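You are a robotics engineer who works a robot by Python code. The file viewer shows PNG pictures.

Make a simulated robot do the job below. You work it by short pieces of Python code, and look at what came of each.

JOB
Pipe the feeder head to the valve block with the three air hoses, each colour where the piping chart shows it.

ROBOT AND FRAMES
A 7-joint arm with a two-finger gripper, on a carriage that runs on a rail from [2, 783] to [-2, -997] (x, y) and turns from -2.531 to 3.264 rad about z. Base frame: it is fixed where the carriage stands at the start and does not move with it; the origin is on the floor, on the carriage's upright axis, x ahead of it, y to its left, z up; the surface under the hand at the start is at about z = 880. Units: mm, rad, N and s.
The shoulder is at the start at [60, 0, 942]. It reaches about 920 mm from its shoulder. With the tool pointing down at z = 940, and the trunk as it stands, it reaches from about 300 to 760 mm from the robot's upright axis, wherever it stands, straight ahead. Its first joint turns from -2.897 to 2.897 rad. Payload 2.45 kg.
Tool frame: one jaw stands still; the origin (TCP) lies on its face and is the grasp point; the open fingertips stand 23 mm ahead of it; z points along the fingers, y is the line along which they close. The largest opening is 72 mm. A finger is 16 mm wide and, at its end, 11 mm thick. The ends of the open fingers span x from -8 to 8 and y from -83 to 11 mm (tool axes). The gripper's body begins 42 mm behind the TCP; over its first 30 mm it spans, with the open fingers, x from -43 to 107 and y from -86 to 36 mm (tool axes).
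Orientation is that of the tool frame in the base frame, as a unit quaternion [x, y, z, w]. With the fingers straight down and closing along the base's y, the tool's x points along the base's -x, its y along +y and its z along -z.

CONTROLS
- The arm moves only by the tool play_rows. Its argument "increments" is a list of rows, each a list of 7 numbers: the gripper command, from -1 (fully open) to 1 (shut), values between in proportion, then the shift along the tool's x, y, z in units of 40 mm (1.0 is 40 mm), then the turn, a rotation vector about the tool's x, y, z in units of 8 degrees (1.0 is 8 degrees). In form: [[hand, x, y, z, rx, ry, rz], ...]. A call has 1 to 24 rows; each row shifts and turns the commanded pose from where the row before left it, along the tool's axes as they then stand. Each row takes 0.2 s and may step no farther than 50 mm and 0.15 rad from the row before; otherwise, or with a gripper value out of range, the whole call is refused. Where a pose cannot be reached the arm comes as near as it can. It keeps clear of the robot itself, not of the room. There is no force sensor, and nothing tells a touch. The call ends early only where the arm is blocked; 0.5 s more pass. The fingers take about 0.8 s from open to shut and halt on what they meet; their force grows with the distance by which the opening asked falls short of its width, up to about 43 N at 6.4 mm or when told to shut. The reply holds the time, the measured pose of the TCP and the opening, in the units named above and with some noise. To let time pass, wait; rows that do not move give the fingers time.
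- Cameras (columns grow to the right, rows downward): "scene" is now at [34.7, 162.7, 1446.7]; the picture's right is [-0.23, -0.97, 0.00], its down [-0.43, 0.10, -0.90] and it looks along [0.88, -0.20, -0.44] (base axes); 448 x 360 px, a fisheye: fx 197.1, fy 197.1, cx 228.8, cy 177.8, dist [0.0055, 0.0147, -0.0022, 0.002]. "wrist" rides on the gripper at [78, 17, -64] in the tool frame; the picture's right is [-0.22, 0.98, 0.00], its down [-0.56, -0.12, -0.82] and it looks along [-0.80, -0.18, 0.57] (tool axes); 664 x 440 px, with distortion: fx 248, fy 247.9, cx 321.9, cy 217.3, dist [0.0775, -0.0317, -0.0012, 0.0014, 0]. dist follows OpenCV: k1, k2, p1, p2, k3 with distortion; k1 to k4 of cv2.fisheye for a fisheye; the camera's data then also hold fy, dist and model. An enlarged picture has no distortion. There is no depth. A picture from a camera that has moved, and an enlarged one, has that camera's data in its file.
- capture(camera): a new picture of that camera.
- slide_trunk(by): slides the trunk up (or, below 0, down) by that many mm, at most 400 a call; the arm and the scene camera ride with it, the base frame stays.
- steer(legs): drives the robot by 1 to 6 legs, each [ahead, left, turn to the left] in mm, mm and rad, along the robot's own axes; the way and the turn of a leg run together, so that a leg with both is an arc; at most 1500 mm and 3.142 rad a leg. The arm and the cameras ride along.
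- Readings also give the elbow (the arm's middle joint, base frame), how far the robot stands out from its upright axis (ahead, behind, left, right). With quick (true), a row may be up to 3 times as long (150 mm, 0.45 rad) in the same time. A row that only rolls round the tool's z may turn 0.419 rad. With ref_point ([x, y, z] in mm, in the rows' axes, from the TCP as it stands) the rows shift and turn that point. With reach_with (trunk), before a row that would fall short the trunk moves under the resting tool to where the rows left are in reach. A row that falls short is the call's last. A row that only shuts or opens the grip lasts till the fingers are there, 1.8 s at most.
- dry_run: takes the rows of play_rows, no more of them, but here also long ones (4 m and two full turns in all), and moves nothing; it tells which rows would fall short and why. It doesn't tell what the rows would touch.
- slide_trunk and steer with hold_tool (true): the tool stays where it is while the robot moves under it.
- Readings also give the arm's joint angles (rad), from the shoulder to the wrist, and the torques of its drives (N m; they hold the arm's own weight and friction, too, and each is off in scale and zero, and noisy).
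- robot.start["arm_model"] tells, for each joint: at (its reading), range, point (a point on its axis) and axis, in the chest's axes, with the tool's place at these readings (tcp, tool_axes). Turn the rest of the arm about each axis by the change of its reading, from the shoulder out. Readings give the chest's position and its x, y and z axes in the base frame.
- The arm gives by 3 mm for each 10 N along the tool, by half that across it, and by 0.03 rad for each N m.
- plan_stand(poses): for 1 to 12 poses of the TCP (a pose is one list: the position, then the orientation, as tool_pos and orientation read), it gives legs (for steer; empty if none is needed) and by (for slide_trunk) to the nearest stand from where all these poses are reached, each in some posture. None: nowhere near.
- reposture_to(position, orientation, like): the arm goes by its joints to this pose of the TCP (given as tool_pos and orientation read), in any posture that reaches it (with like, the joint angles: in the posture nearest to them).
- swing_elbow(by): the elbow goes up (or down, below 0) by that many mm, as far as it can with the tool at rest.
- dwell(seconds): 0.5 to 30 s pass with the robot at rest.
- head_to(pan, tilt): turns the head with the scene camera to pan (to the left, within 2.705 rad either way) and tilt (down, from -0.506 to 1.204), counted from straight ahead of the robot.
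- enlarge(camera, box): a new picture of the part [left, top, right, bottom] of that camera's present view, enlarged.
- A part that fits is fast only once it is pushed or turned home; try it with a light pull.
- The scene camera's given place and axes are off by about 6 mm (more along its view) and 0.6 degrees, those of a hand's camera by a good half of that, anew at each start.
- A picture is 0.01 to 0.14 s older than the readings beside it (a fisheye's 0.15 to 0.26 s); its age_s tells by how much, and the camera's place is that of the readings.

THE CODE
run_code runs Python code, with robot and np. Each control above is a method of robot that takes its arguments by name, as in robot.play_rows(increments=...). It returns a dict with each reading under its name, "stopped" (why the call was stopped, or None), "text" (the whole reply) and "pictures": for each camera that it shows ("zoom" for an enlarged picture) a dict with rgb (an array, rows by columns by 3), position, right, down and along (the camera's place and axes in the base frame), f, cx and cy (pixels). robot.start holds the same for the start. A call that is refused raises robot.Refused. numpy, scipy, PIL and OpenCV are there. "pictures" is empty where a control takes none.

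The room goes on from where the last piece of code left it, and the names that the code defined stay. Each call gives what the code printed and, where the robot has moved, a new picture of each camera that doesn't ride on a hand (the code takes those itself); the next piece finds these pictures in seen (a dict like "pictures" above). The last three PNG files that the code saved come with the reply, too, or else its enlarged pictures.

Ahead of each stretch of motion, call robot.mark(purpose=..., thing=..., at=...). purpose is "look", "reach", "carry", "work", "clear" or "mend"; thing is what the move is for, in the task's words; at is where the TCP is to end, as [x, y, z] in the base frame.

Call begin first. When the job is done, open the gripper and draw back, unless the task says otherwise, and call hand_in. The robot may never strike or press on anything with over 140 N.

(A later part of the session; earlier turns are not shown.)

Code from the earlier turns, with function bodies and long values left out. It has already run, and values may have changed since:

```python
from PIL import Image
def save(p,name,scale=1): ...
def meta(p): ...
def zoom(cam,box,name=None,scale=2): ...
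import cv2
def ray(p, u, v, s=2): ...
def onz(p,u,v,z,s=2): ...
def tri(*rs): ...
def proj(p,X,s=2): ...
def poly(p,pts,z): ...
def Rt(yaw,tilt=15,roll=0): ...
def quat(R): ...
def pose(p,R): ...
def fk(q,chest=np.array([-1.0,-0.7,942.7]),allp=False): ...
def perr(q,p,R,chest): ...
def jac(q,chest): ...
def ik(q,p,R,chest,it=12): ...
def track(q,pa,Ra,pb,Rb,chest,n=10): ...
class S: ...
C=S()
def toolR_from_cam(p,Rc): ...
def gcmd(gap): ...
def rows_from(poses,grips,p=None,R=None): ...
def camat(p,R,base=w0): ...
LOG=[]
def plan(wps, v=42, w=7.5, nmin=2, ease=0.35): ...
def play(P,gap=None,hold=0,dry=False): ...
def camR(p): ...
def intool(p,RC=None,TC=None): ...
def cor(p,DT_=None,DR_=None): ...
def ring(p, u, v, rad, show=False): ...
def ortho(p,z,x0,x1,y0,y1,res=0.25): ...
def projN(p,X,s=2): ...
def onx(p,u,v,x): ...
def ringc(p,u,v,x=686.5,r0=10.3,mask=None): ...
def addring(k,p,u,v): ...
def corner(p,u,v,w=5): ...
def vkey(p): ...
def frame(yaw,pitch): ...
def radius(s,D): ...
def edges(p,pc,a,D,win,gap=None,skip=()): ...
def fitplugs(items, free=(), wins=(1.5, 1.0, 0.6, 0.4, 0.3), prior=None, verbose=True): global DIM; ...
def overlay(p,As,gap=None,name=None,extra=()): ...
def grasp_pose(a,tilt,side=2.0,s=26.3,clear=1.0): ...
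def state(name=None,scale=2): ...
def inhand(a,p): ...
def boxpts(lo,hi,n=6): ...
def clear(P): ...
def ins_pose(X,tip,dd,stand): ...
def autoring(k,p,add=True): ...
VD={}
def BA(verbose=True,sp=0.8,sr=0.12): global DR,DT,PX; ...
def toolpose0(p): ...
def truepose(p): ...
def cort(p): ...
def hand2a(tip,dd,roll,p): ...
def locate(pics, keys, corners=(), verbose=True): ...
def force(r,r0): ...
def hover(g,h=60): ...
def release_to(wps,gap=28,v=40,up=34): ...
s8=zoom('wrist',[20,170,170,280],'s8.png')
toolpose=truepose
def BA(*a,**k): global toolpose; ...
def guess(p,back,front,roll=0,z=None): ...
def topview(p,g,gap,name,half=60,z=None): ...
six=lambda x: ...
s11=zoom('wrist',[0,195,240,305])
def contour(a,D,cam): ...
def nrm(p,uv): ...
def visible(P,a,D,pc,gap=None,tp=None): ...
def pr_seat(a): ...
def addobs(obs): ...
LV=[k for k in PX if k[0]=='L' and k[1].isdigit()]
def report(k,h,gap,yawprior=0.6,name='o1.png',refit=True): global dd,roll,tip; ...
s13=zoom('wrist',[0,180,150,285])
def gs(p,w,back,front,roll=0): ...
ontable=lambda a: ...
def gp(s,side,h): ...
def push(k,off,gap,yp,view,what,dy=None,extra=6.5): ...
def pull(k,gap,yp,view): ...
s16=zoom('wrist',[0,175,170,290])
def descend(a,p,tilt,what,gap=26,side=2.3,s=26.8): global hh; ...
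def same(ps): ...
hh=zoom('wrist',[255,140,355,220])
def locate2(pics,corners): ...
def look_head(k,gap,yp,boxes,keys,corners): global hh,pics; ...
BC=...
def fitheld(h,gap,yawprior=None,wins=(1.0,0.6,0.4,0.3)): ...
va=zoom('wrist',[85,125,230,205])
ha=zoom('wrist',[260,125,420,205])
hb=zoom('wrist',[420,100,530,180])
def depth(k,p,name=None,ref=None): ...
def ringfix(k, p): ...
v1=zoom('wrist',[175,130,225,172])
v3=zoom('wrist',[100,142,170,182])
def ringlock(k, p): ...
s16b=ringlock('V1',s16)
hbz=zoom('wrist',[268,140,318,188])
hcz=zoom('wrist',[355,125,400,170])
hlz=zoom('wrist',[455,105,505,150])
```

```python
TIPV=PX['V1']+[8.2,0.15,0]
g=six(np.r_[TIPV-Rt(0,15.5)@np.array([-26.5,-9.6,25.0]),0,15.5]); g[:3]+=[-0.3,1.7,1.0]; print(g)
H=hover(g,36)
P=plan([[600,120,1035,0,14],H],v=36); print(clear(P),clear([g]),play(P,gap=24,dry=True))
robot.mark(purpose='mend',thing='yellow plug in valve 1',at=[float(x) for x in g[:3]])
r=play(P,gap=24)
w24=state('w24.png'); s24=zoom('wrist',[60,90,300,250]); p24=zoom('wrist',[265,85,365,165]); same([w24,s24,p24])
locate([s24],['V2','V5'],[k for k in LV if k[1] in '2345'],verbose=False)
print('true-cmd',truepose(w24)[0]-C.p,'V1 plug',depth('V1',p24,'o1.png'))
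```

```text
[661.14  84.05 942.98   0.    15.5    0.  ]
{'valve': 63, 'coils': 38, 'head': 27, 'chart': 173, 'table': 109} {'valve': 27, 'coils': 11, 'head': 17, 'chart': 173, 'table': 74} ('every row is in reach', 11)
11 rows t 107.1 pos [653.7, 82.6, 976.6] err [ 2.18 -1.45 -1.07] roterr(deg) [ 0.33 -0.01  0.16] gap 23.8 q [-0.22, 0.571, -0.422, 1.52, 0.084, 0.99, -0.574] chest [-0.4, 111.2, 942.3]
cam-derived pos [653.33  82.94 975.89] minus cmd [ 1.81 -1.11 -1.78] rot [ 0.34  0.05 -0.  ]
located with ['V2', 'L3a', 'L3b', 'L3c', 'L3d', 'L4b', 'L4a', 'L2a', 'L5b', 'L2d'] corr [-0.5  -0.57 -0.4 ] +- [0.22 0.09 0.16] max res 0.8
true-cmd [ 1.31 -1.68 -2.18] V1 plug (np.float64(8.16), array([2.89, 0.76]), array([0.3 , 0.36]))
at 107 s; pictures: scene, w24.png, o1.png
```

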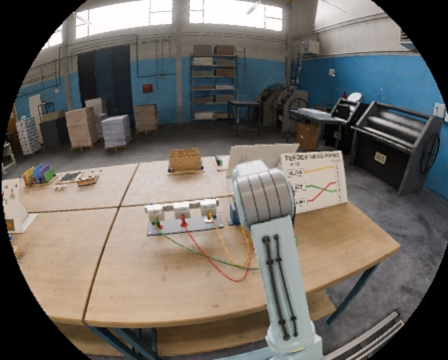

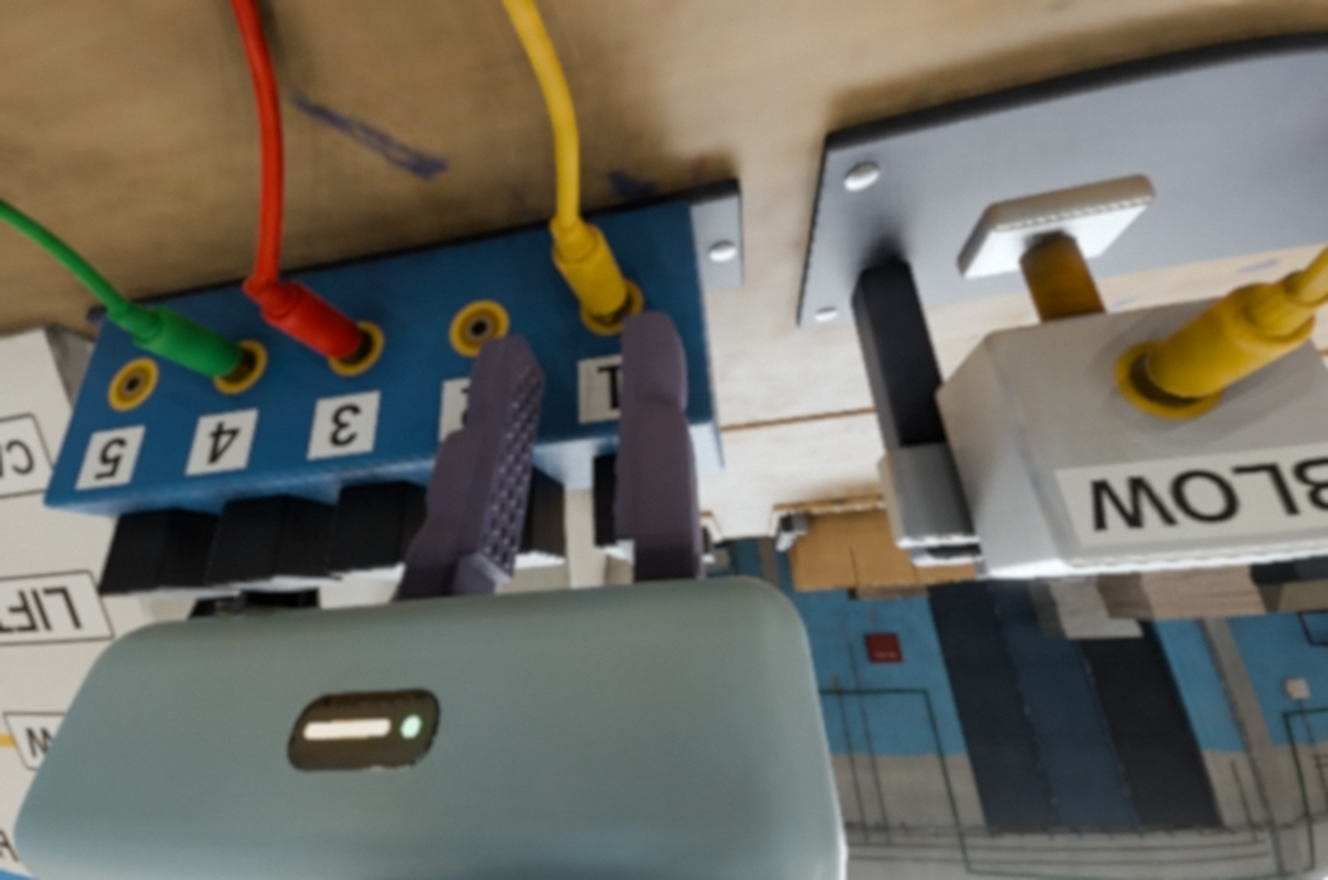

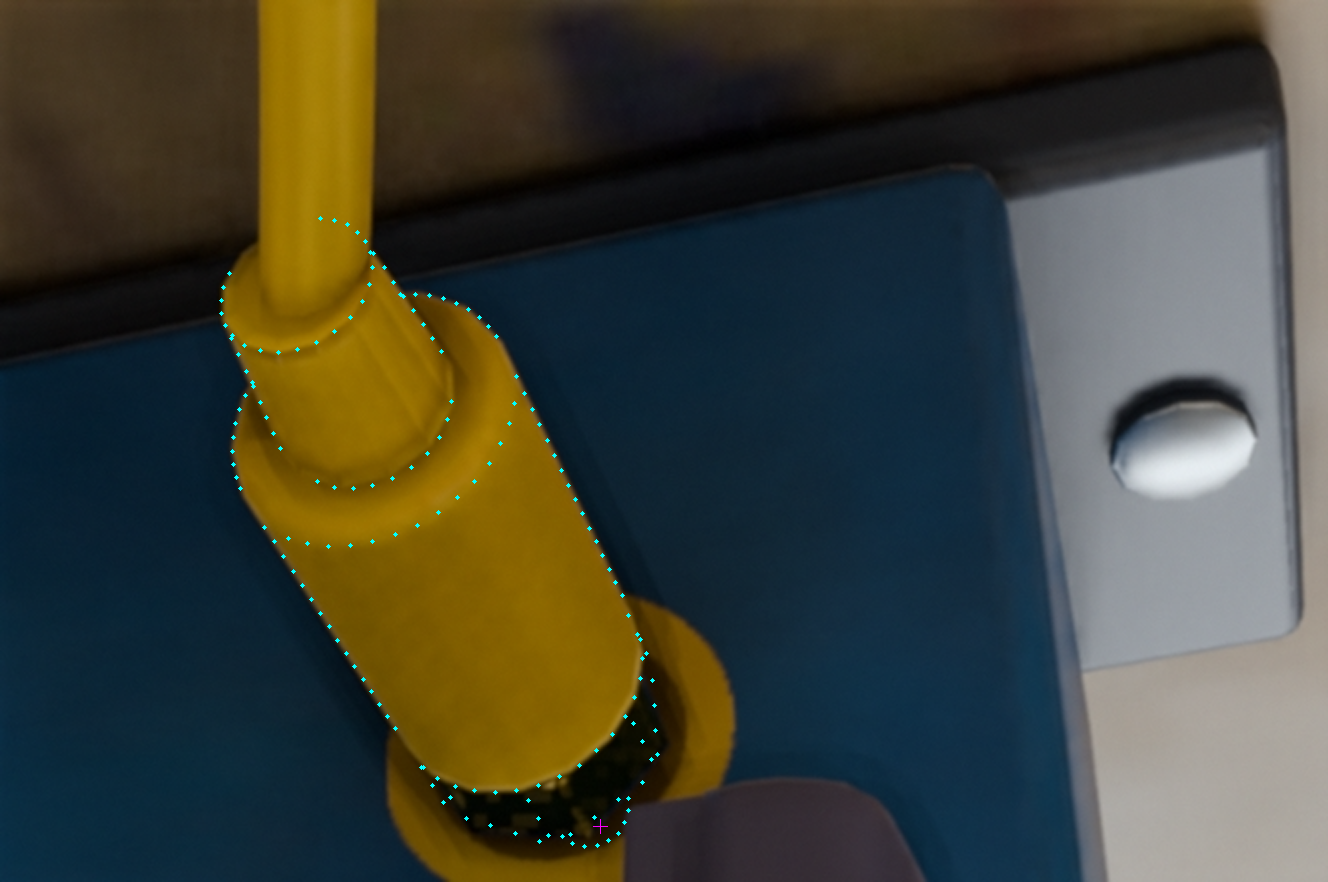

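```python
g1_=g+[-0.8,0,0.7,0,0,0]; g2_=g1_+[0,-3.5,0,0,0,0]
P=np.vstack([plan([g1_],v=16),(g1_+g2_)/2,g2_])
r=play(P,gap=24); r=play(np.array([g2_]),gap=0); gap=r['finger_gap']; rfree=r
t,R=toolpose(zoom('wrist',[255,140,355,220])); tip=R.T@(PX['V1']+[8.4,0,0]-t); tip[1]=-5.6; dd=R.T@np.array([1.,0,0]); roll=-28
BV1=dict(boxes=([20,180,260,305],),keys=('V2','V5'),corners=[k for k in LV if k[1] in '345']+['L2a','L2d'])
def look_head(k,gap,yp,boxes,keys,corners):
    global hh,pics
    hh=zoom('wrist',[255,140,355,220]); pics=[zoom('wrist',list(b_)) for b_ in boxes]; same([hh]+pics)
    locate(pics,list(keys),corners,verbose=False); return report(k,hh,gap,yp,name='o%d.png'%(len(LOG)%2))
o=look_head('V1',gap,0.5,**BV1); E0=-(truepose(hh)[0]-C.p)[0]
assert 11<gap<14
cur=np.r_[C.p,C.yt]
r=play(np.array([cur+[x,0,0,0,0,0] for x in (2,5,7.2)]),hold=1); print('force',force(r,rfree))
o=look_head('V1',gap,0.5,**BV1)
```

```text
6 rows t 108.5 pos [661.3, 79.1, 945.0] err [ 0.96 -1.45  1.32] roterr(deg) [ 0.23 -0.01  0.03] gap 23.8 q [-0.194, 0.623, -0.396, 1.531, 0.129, 0.915, -0.576] chest [-0.5, 111.1, 942.3]
1 rows t 109.7 pos [661.3, 78.6, 944.9] err [ 0.96 -1.95  1.22] roterr(deg) [ 0.23 -0.01  0.03] gap 12.4 q [-0.194, 0.623, -0.398, 1.531, 0.129, 0.915, -0.576] chest [-0.5, 111.1, 942.3]
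located with ['V2', 'V5', 'L3a', 'L3b', 'L3c', 'L3d', 'L4b', 'L4a', 'L5b', 'L2a', 'L2d'] corr [-0.42  0.45 -0.72] +- [0.18 0.09 0.09] max res 0.3
in tool: tip [-26.59  -5.63  25.88] grip point [-1.43 -5.89 19.35] pitch rel 14.54 yaw rel 0.58
true tool - cmd [ 1.19 -2.24 -0.65] | V1 - tip [-8.6  -0.15 -0.18] | dir deg [0.54 0.92]
4 rows t 110.6 pos [663.8, 78.1, 945.1] err [-3.74 -2.45  1.42] roterr(deg) [ 0.29  0.57 -0.42] gap 12.4 q [-0.194, 0.632, -0.4, 1.513, 0.12, 0.935, -0.571] chest [-1.2, 110.6, 941.8]
force [18.16 -1.42  0.52]
located with ['V2', 'V5', 'L3a', 'L3b', 'L3c', 'L3d', 'L4b', 'L4a', 'L5b', 'L2a', 'L2d'] corr [-0.03 -0.32 -0.19] +- [0.18 0.09 0.09] max res 0.4
in tool: tip [-26.61  -5.63  25.91] grip point [-1.44 -5.89 19.38] pitch rel 14.55 yaw rel 0.57
true tool - cmd [-5.06 -2.1  -0.48] | V1 - tip [-9.37 -0.06 -0.04] | dir deg [0.14 0.4 ]
at 111 s; pictures: scene, o1.png, o0.png
```

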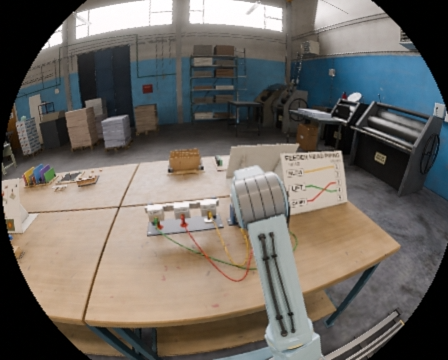

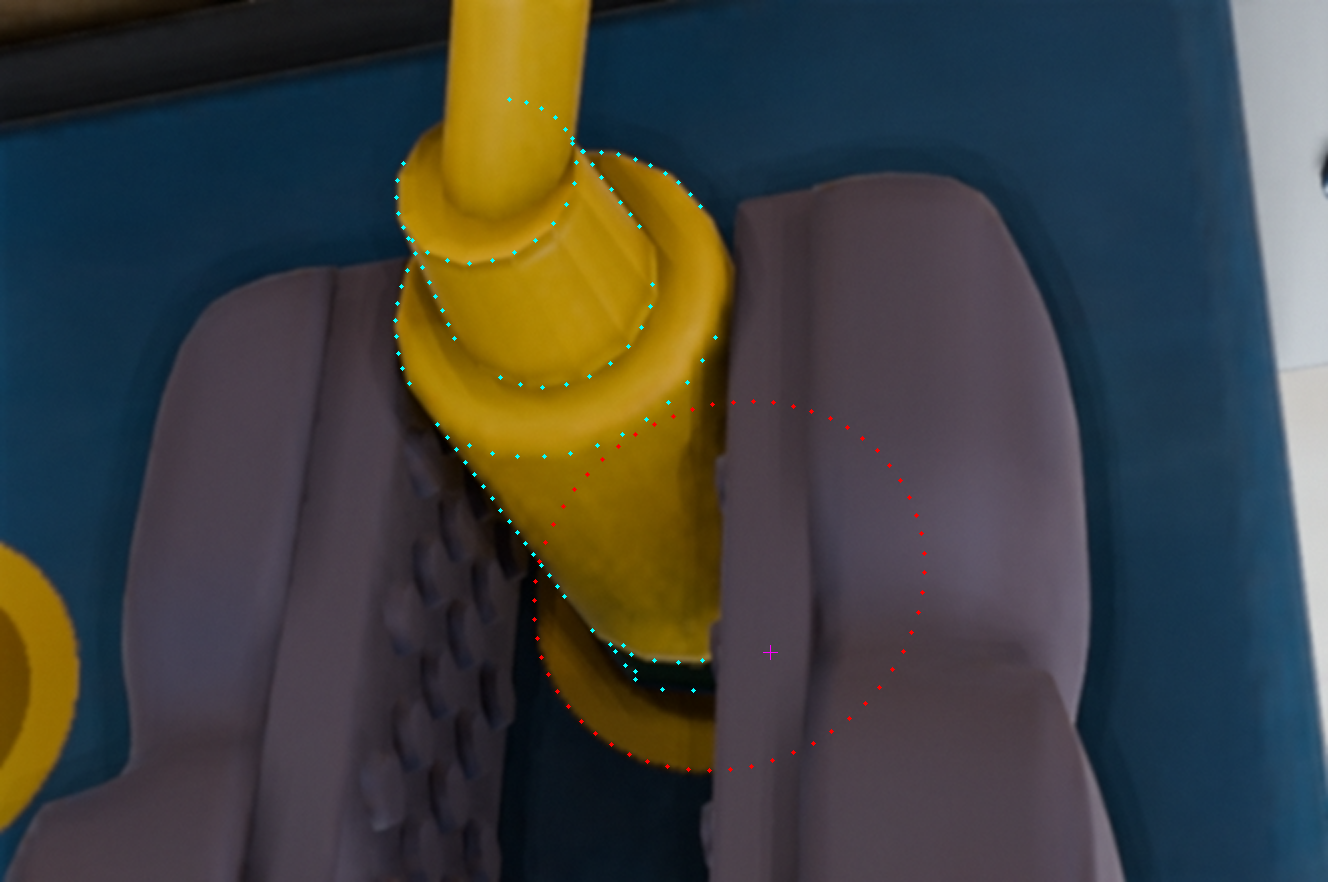

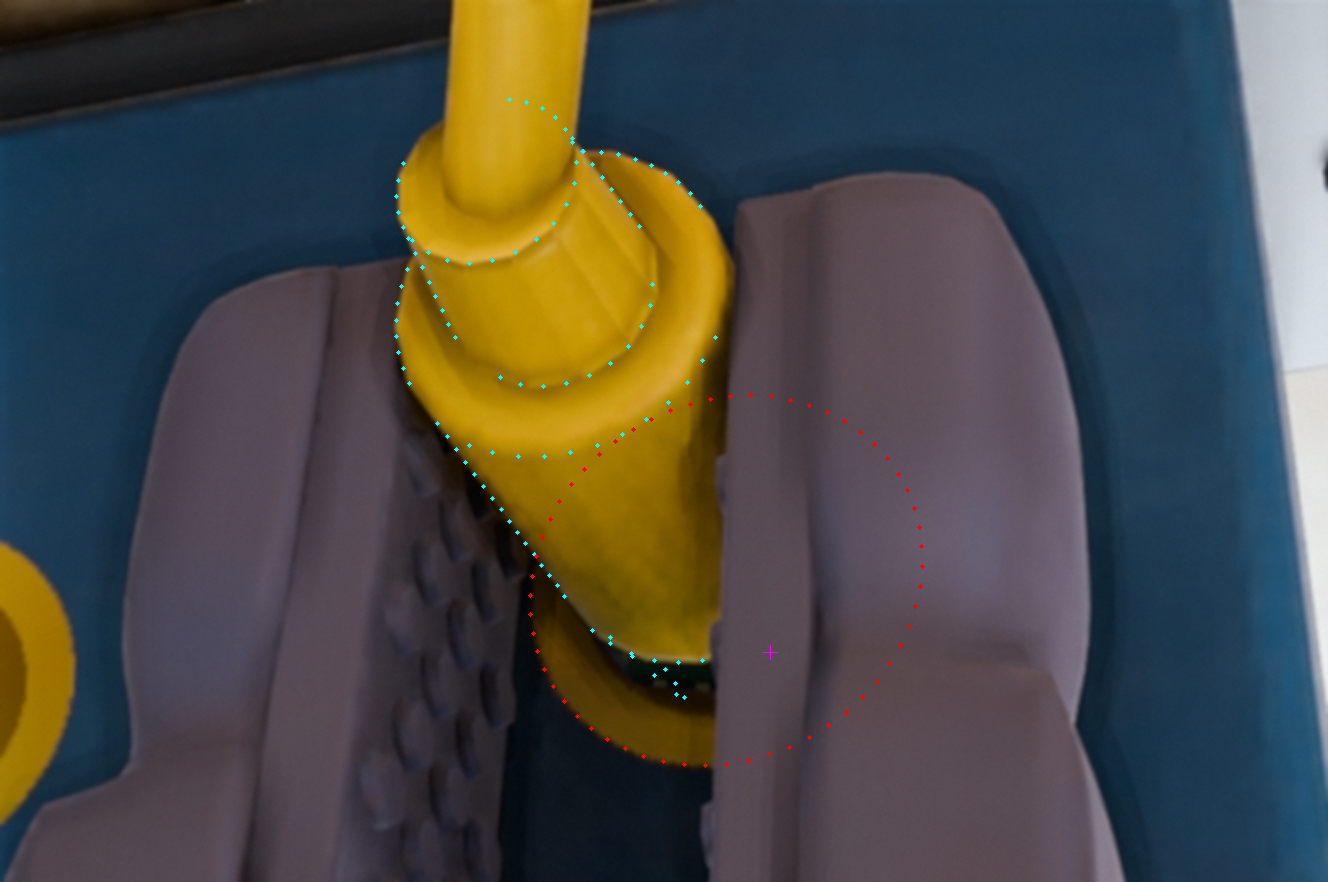

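```python
cur=np.r_[C.p,C.yt]; robot.mark(purpose='clear',thing='yellow plug in valve 1',at=[520.,150.,1120.])
P0=np.array([cur+[-3.5,0,0,0,0,0],cur+[-5.8,0,0,0,0,0]])
keep=C.p.copy(); C.p=P0[-1][:3]+[-1.0,0.6,0]
P=release_to([[520,150,1120,0,10]],v=38); C.p=keep
P=np.vstack([P0,P0[-1],P]); gaps=[0,0]+[26]*7+[72]*(len(P)-9); print(clear(P),play(P,gap=gaps,dry=True),len(P))
r=play(P,gap=gaps)
w25=state('w25.png')
```

```text
{'valve': 27, 'coils': 8, 'head': 18, 'chart': 170, 'table': 75} ('every row is in reach', 14) 14
14 rows t 114.3 pos [519.5, 147.3, 1120.6] err [-0.5 -2.7  0.6] roterr(deg) [ 0.26  0.02 -0.32] gap 72.0 q [-0.461, 0.18, -0.45, 1.637, -0.309, 1.379, -0.389] chest [-0.8, 110.7, 941.9]
cam-derived pos [ 519.25  147.12 1118.05] minus cmd [-0.75 -2.88 -1.95] rot [ 0.13 -0.11 -0.26]
at 114 s; pictures: scene, w25.png
```

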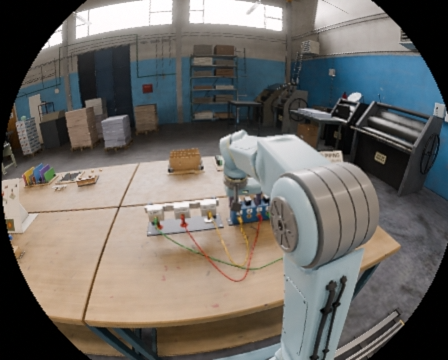

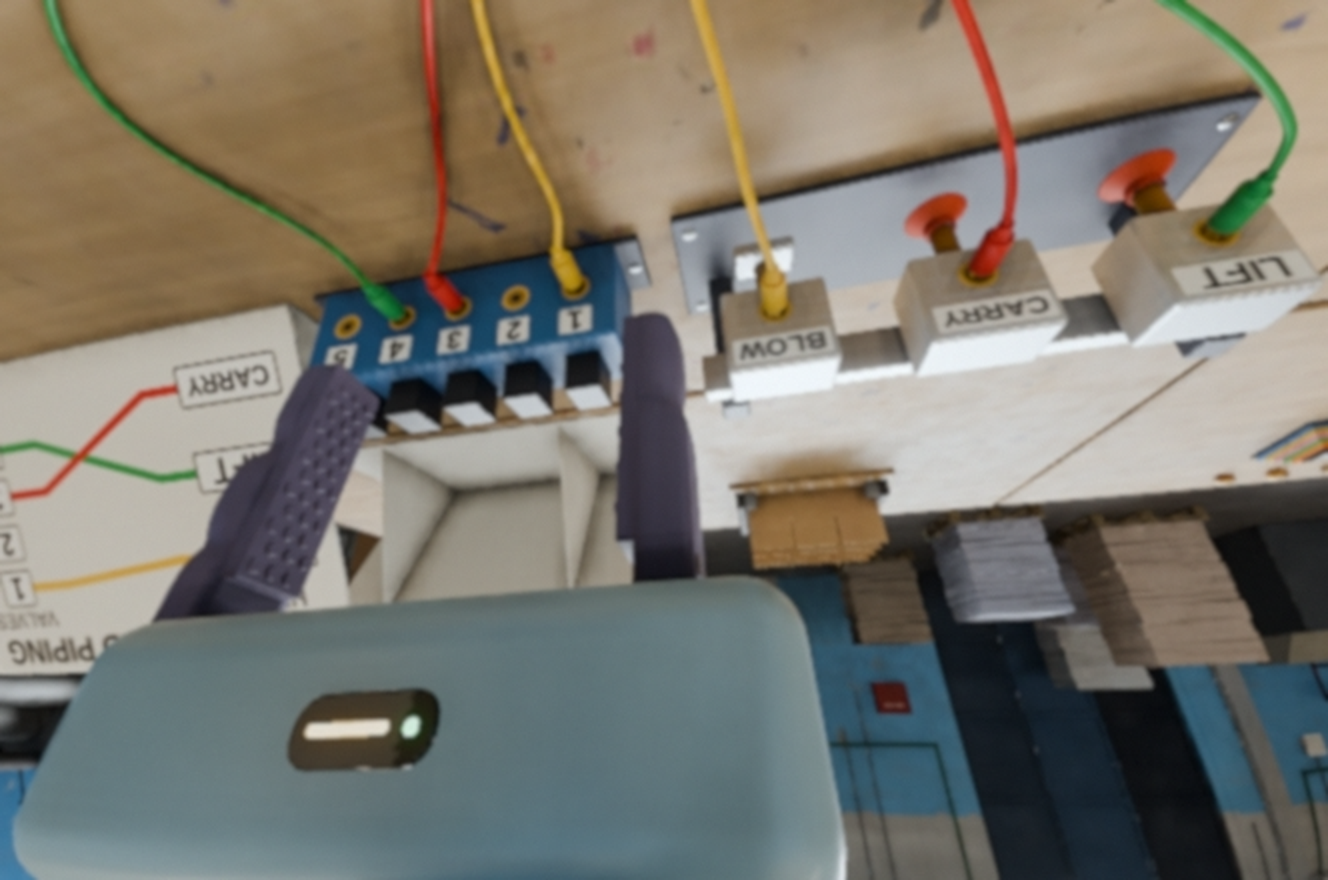

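```python
va2=zoom('wrist',[155,110,315,195]); hb2=zoom('wrist',[355,105,540,195]); hc2=zoom('wrist',[570,75,664,155]); same([va2,hb2,hc2])
locate([va2,hb2,hc2],['V2','V5'],[k for k in LV if k[1] in '1234']+['HBa','HBb','HCa','HCb','HCc','HCd','HLa','HLb','HLd'],verbose=False)
print('V1',depth('V1',va2))
for k,ps in dict(V3=[va2,v3],V4=[va2,v3],BLOW=[hb2,ha],CARRY=[hb2,ha],LIFT=[hc2,hb]).items():
    print(k,depth(k,ps[0])[:2])
sc=zoom('scene',[140,190,300,300],'sc.png'); save(va2,'va2.png',2); save(hb2,'hb2.png',2)
```

```text
located with ['V2', 'V5', 'L3a', 'L3b', 'L3c', 'L3d', 'L4b', 'L4a', 'L2a', 'L2b', 'L1a', 'L1b', 'L1c', 'L1d', 'L2c', 'L2d', 'HBa', 'HBb', 'HCa', 'HCb', 'HCc', 'HCd'] corr [-0.33 -0.83  0.71] +- [0.24 0.2  0.26] max res 0.5
V1 (np.float64(9.89), array([1.52, 3.03]), array([0.13, 0.25]))
V3 (np.float64(9.63), array([1.79, 2.1 ]))
V4 (np.float64(9.83), array([2.87, 2.46]))
BLOW (np.float64(9.02), array([3.03, 0.91]))
CARRY (np.float64(9.88), array([-1.17,  0.7 ]))
LIFT (np.float64(9.97), array([-0.98,  2.26]))
at 114 s; pictures: sc.png, va2.png, hb2.png
```

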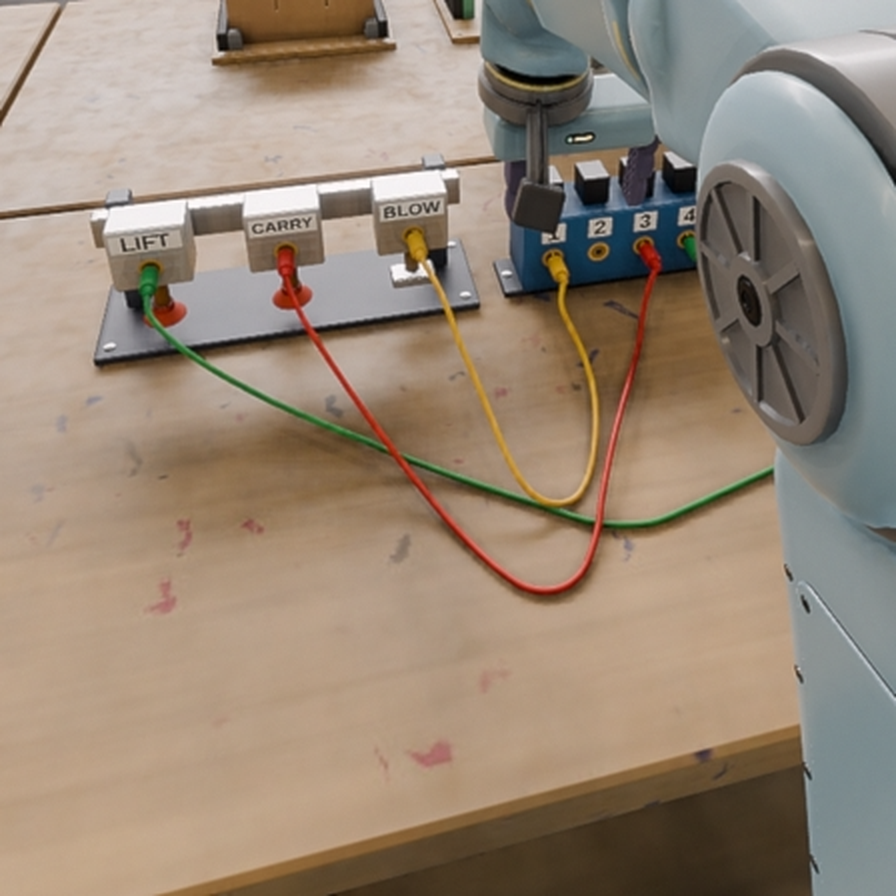

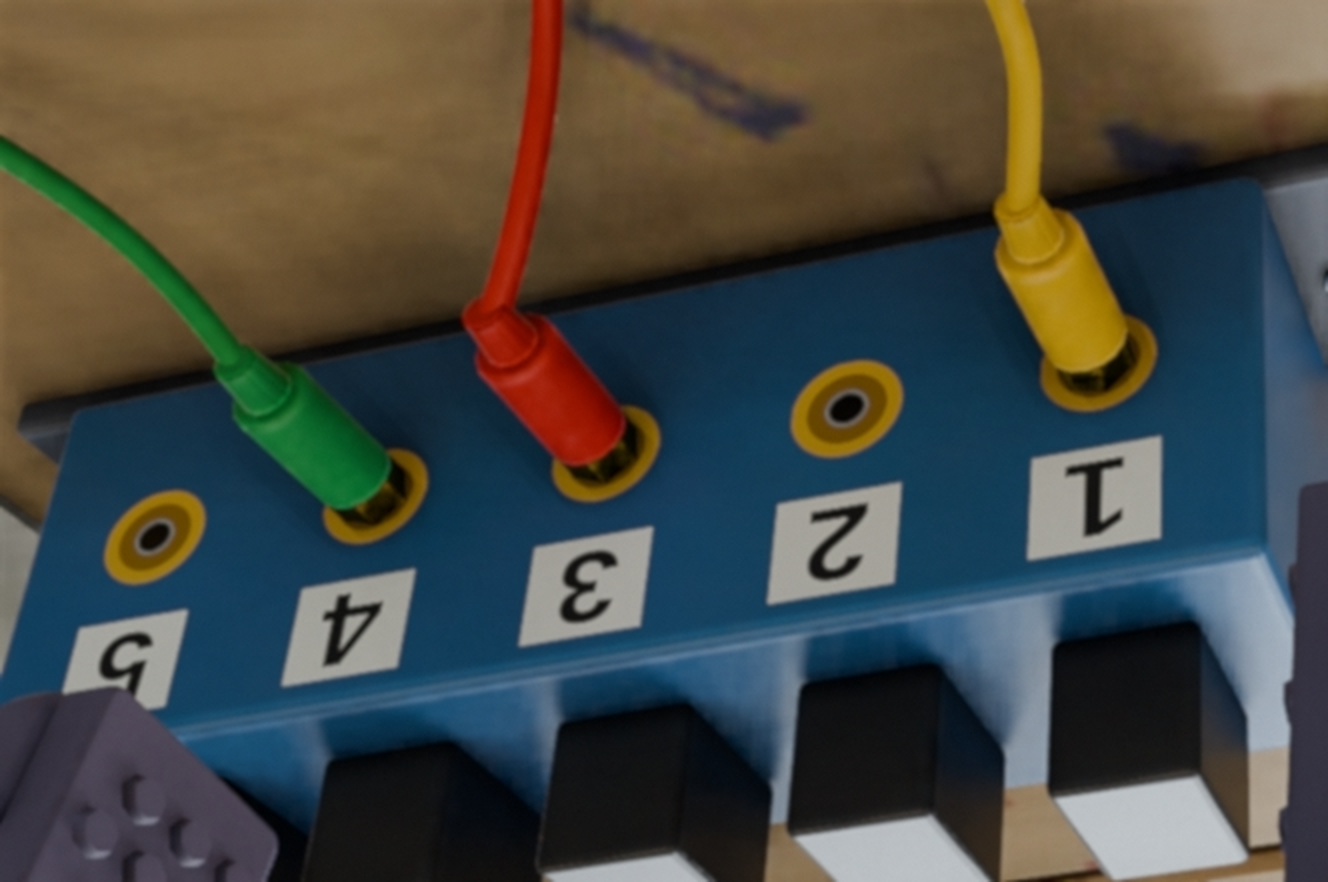

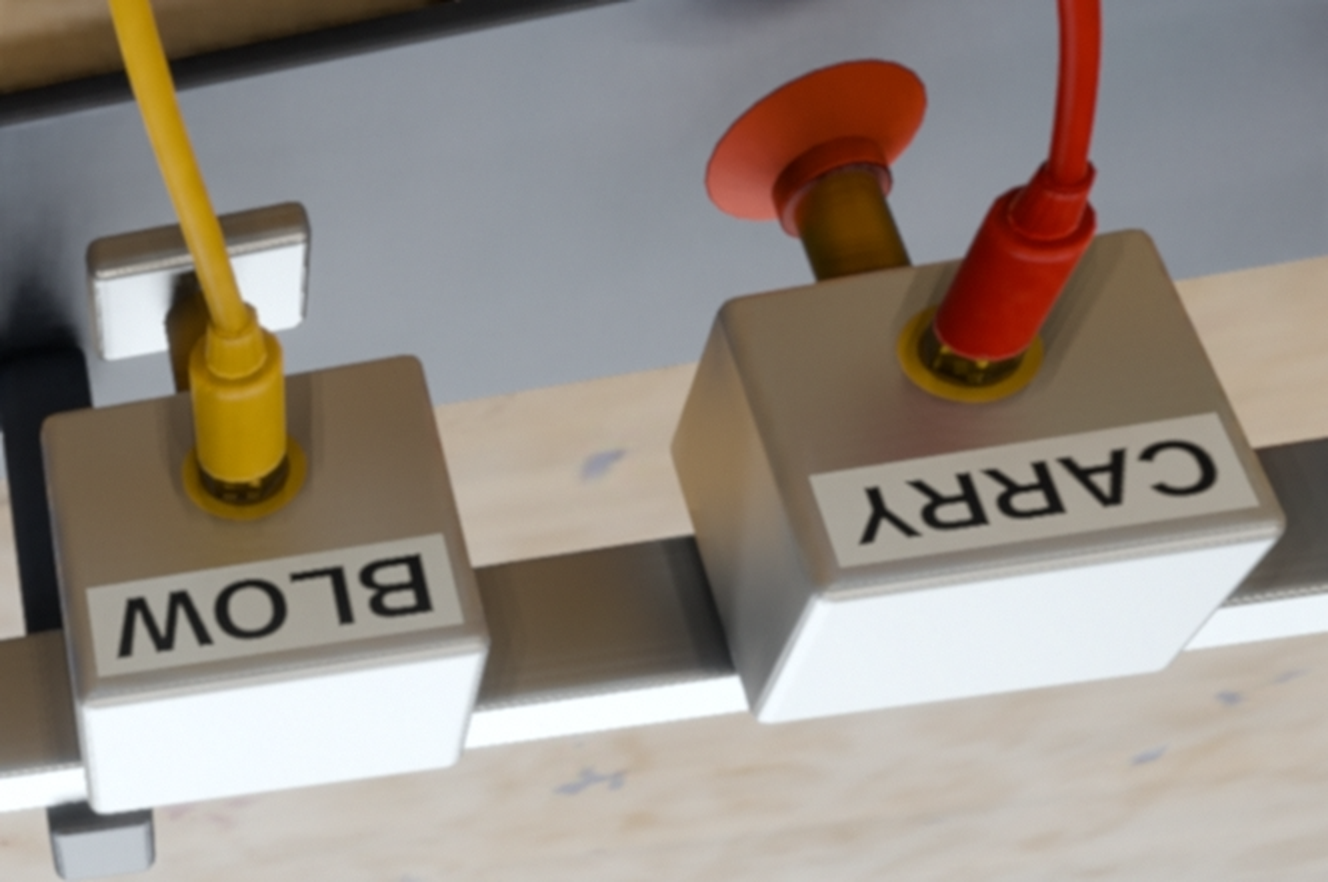

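```python
from PIL import Image
r1 = robot.capture(camera="scene")
r2 = robot.capture(camera="wrist")
print(r2["text"][:1200])
a = r1["pictures"]["scene"]["rgb"]; b = r2["pictures"]["wrist"]["rgb"]
Image.fromarray(a).resize((a.shape[1]*2, a.shape[0]*2), Image.LANCZOS).save("final_scene.png")
Image.fromarray(b).resize((b.shape[1]*2, b.shape[0]*2), Image.LANCZOS).save("final_wrist.png")
```

```text
taken
at 114 s; pictures: final_scene.png, final_wrist.png
```

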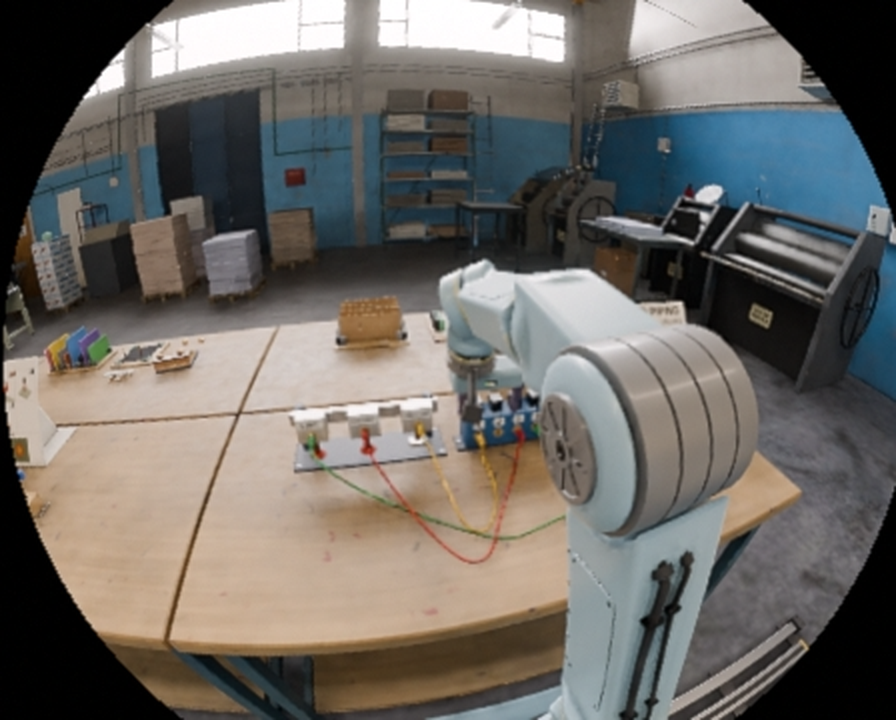

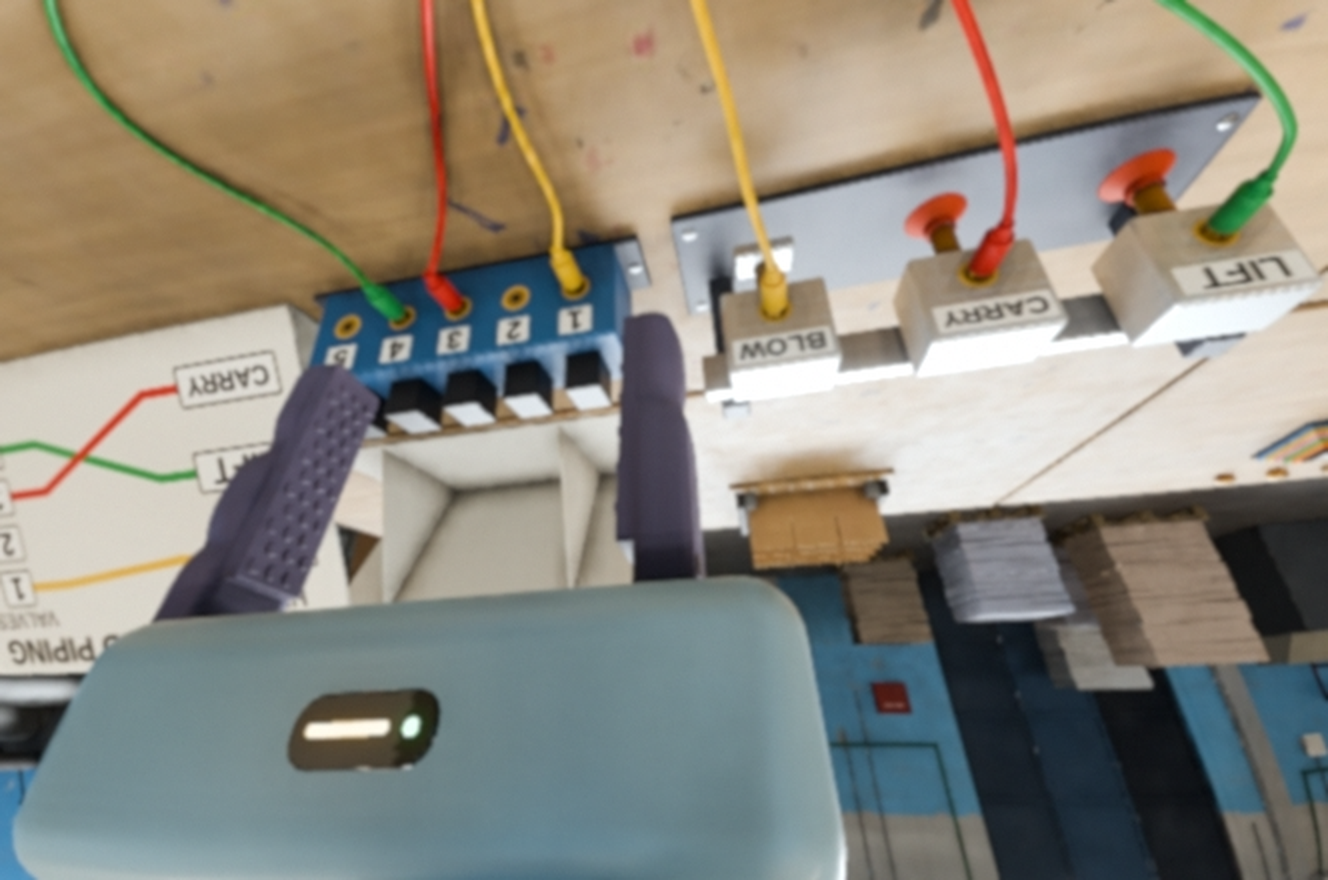

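Request:
hand_in()

```text
Handed in.
```

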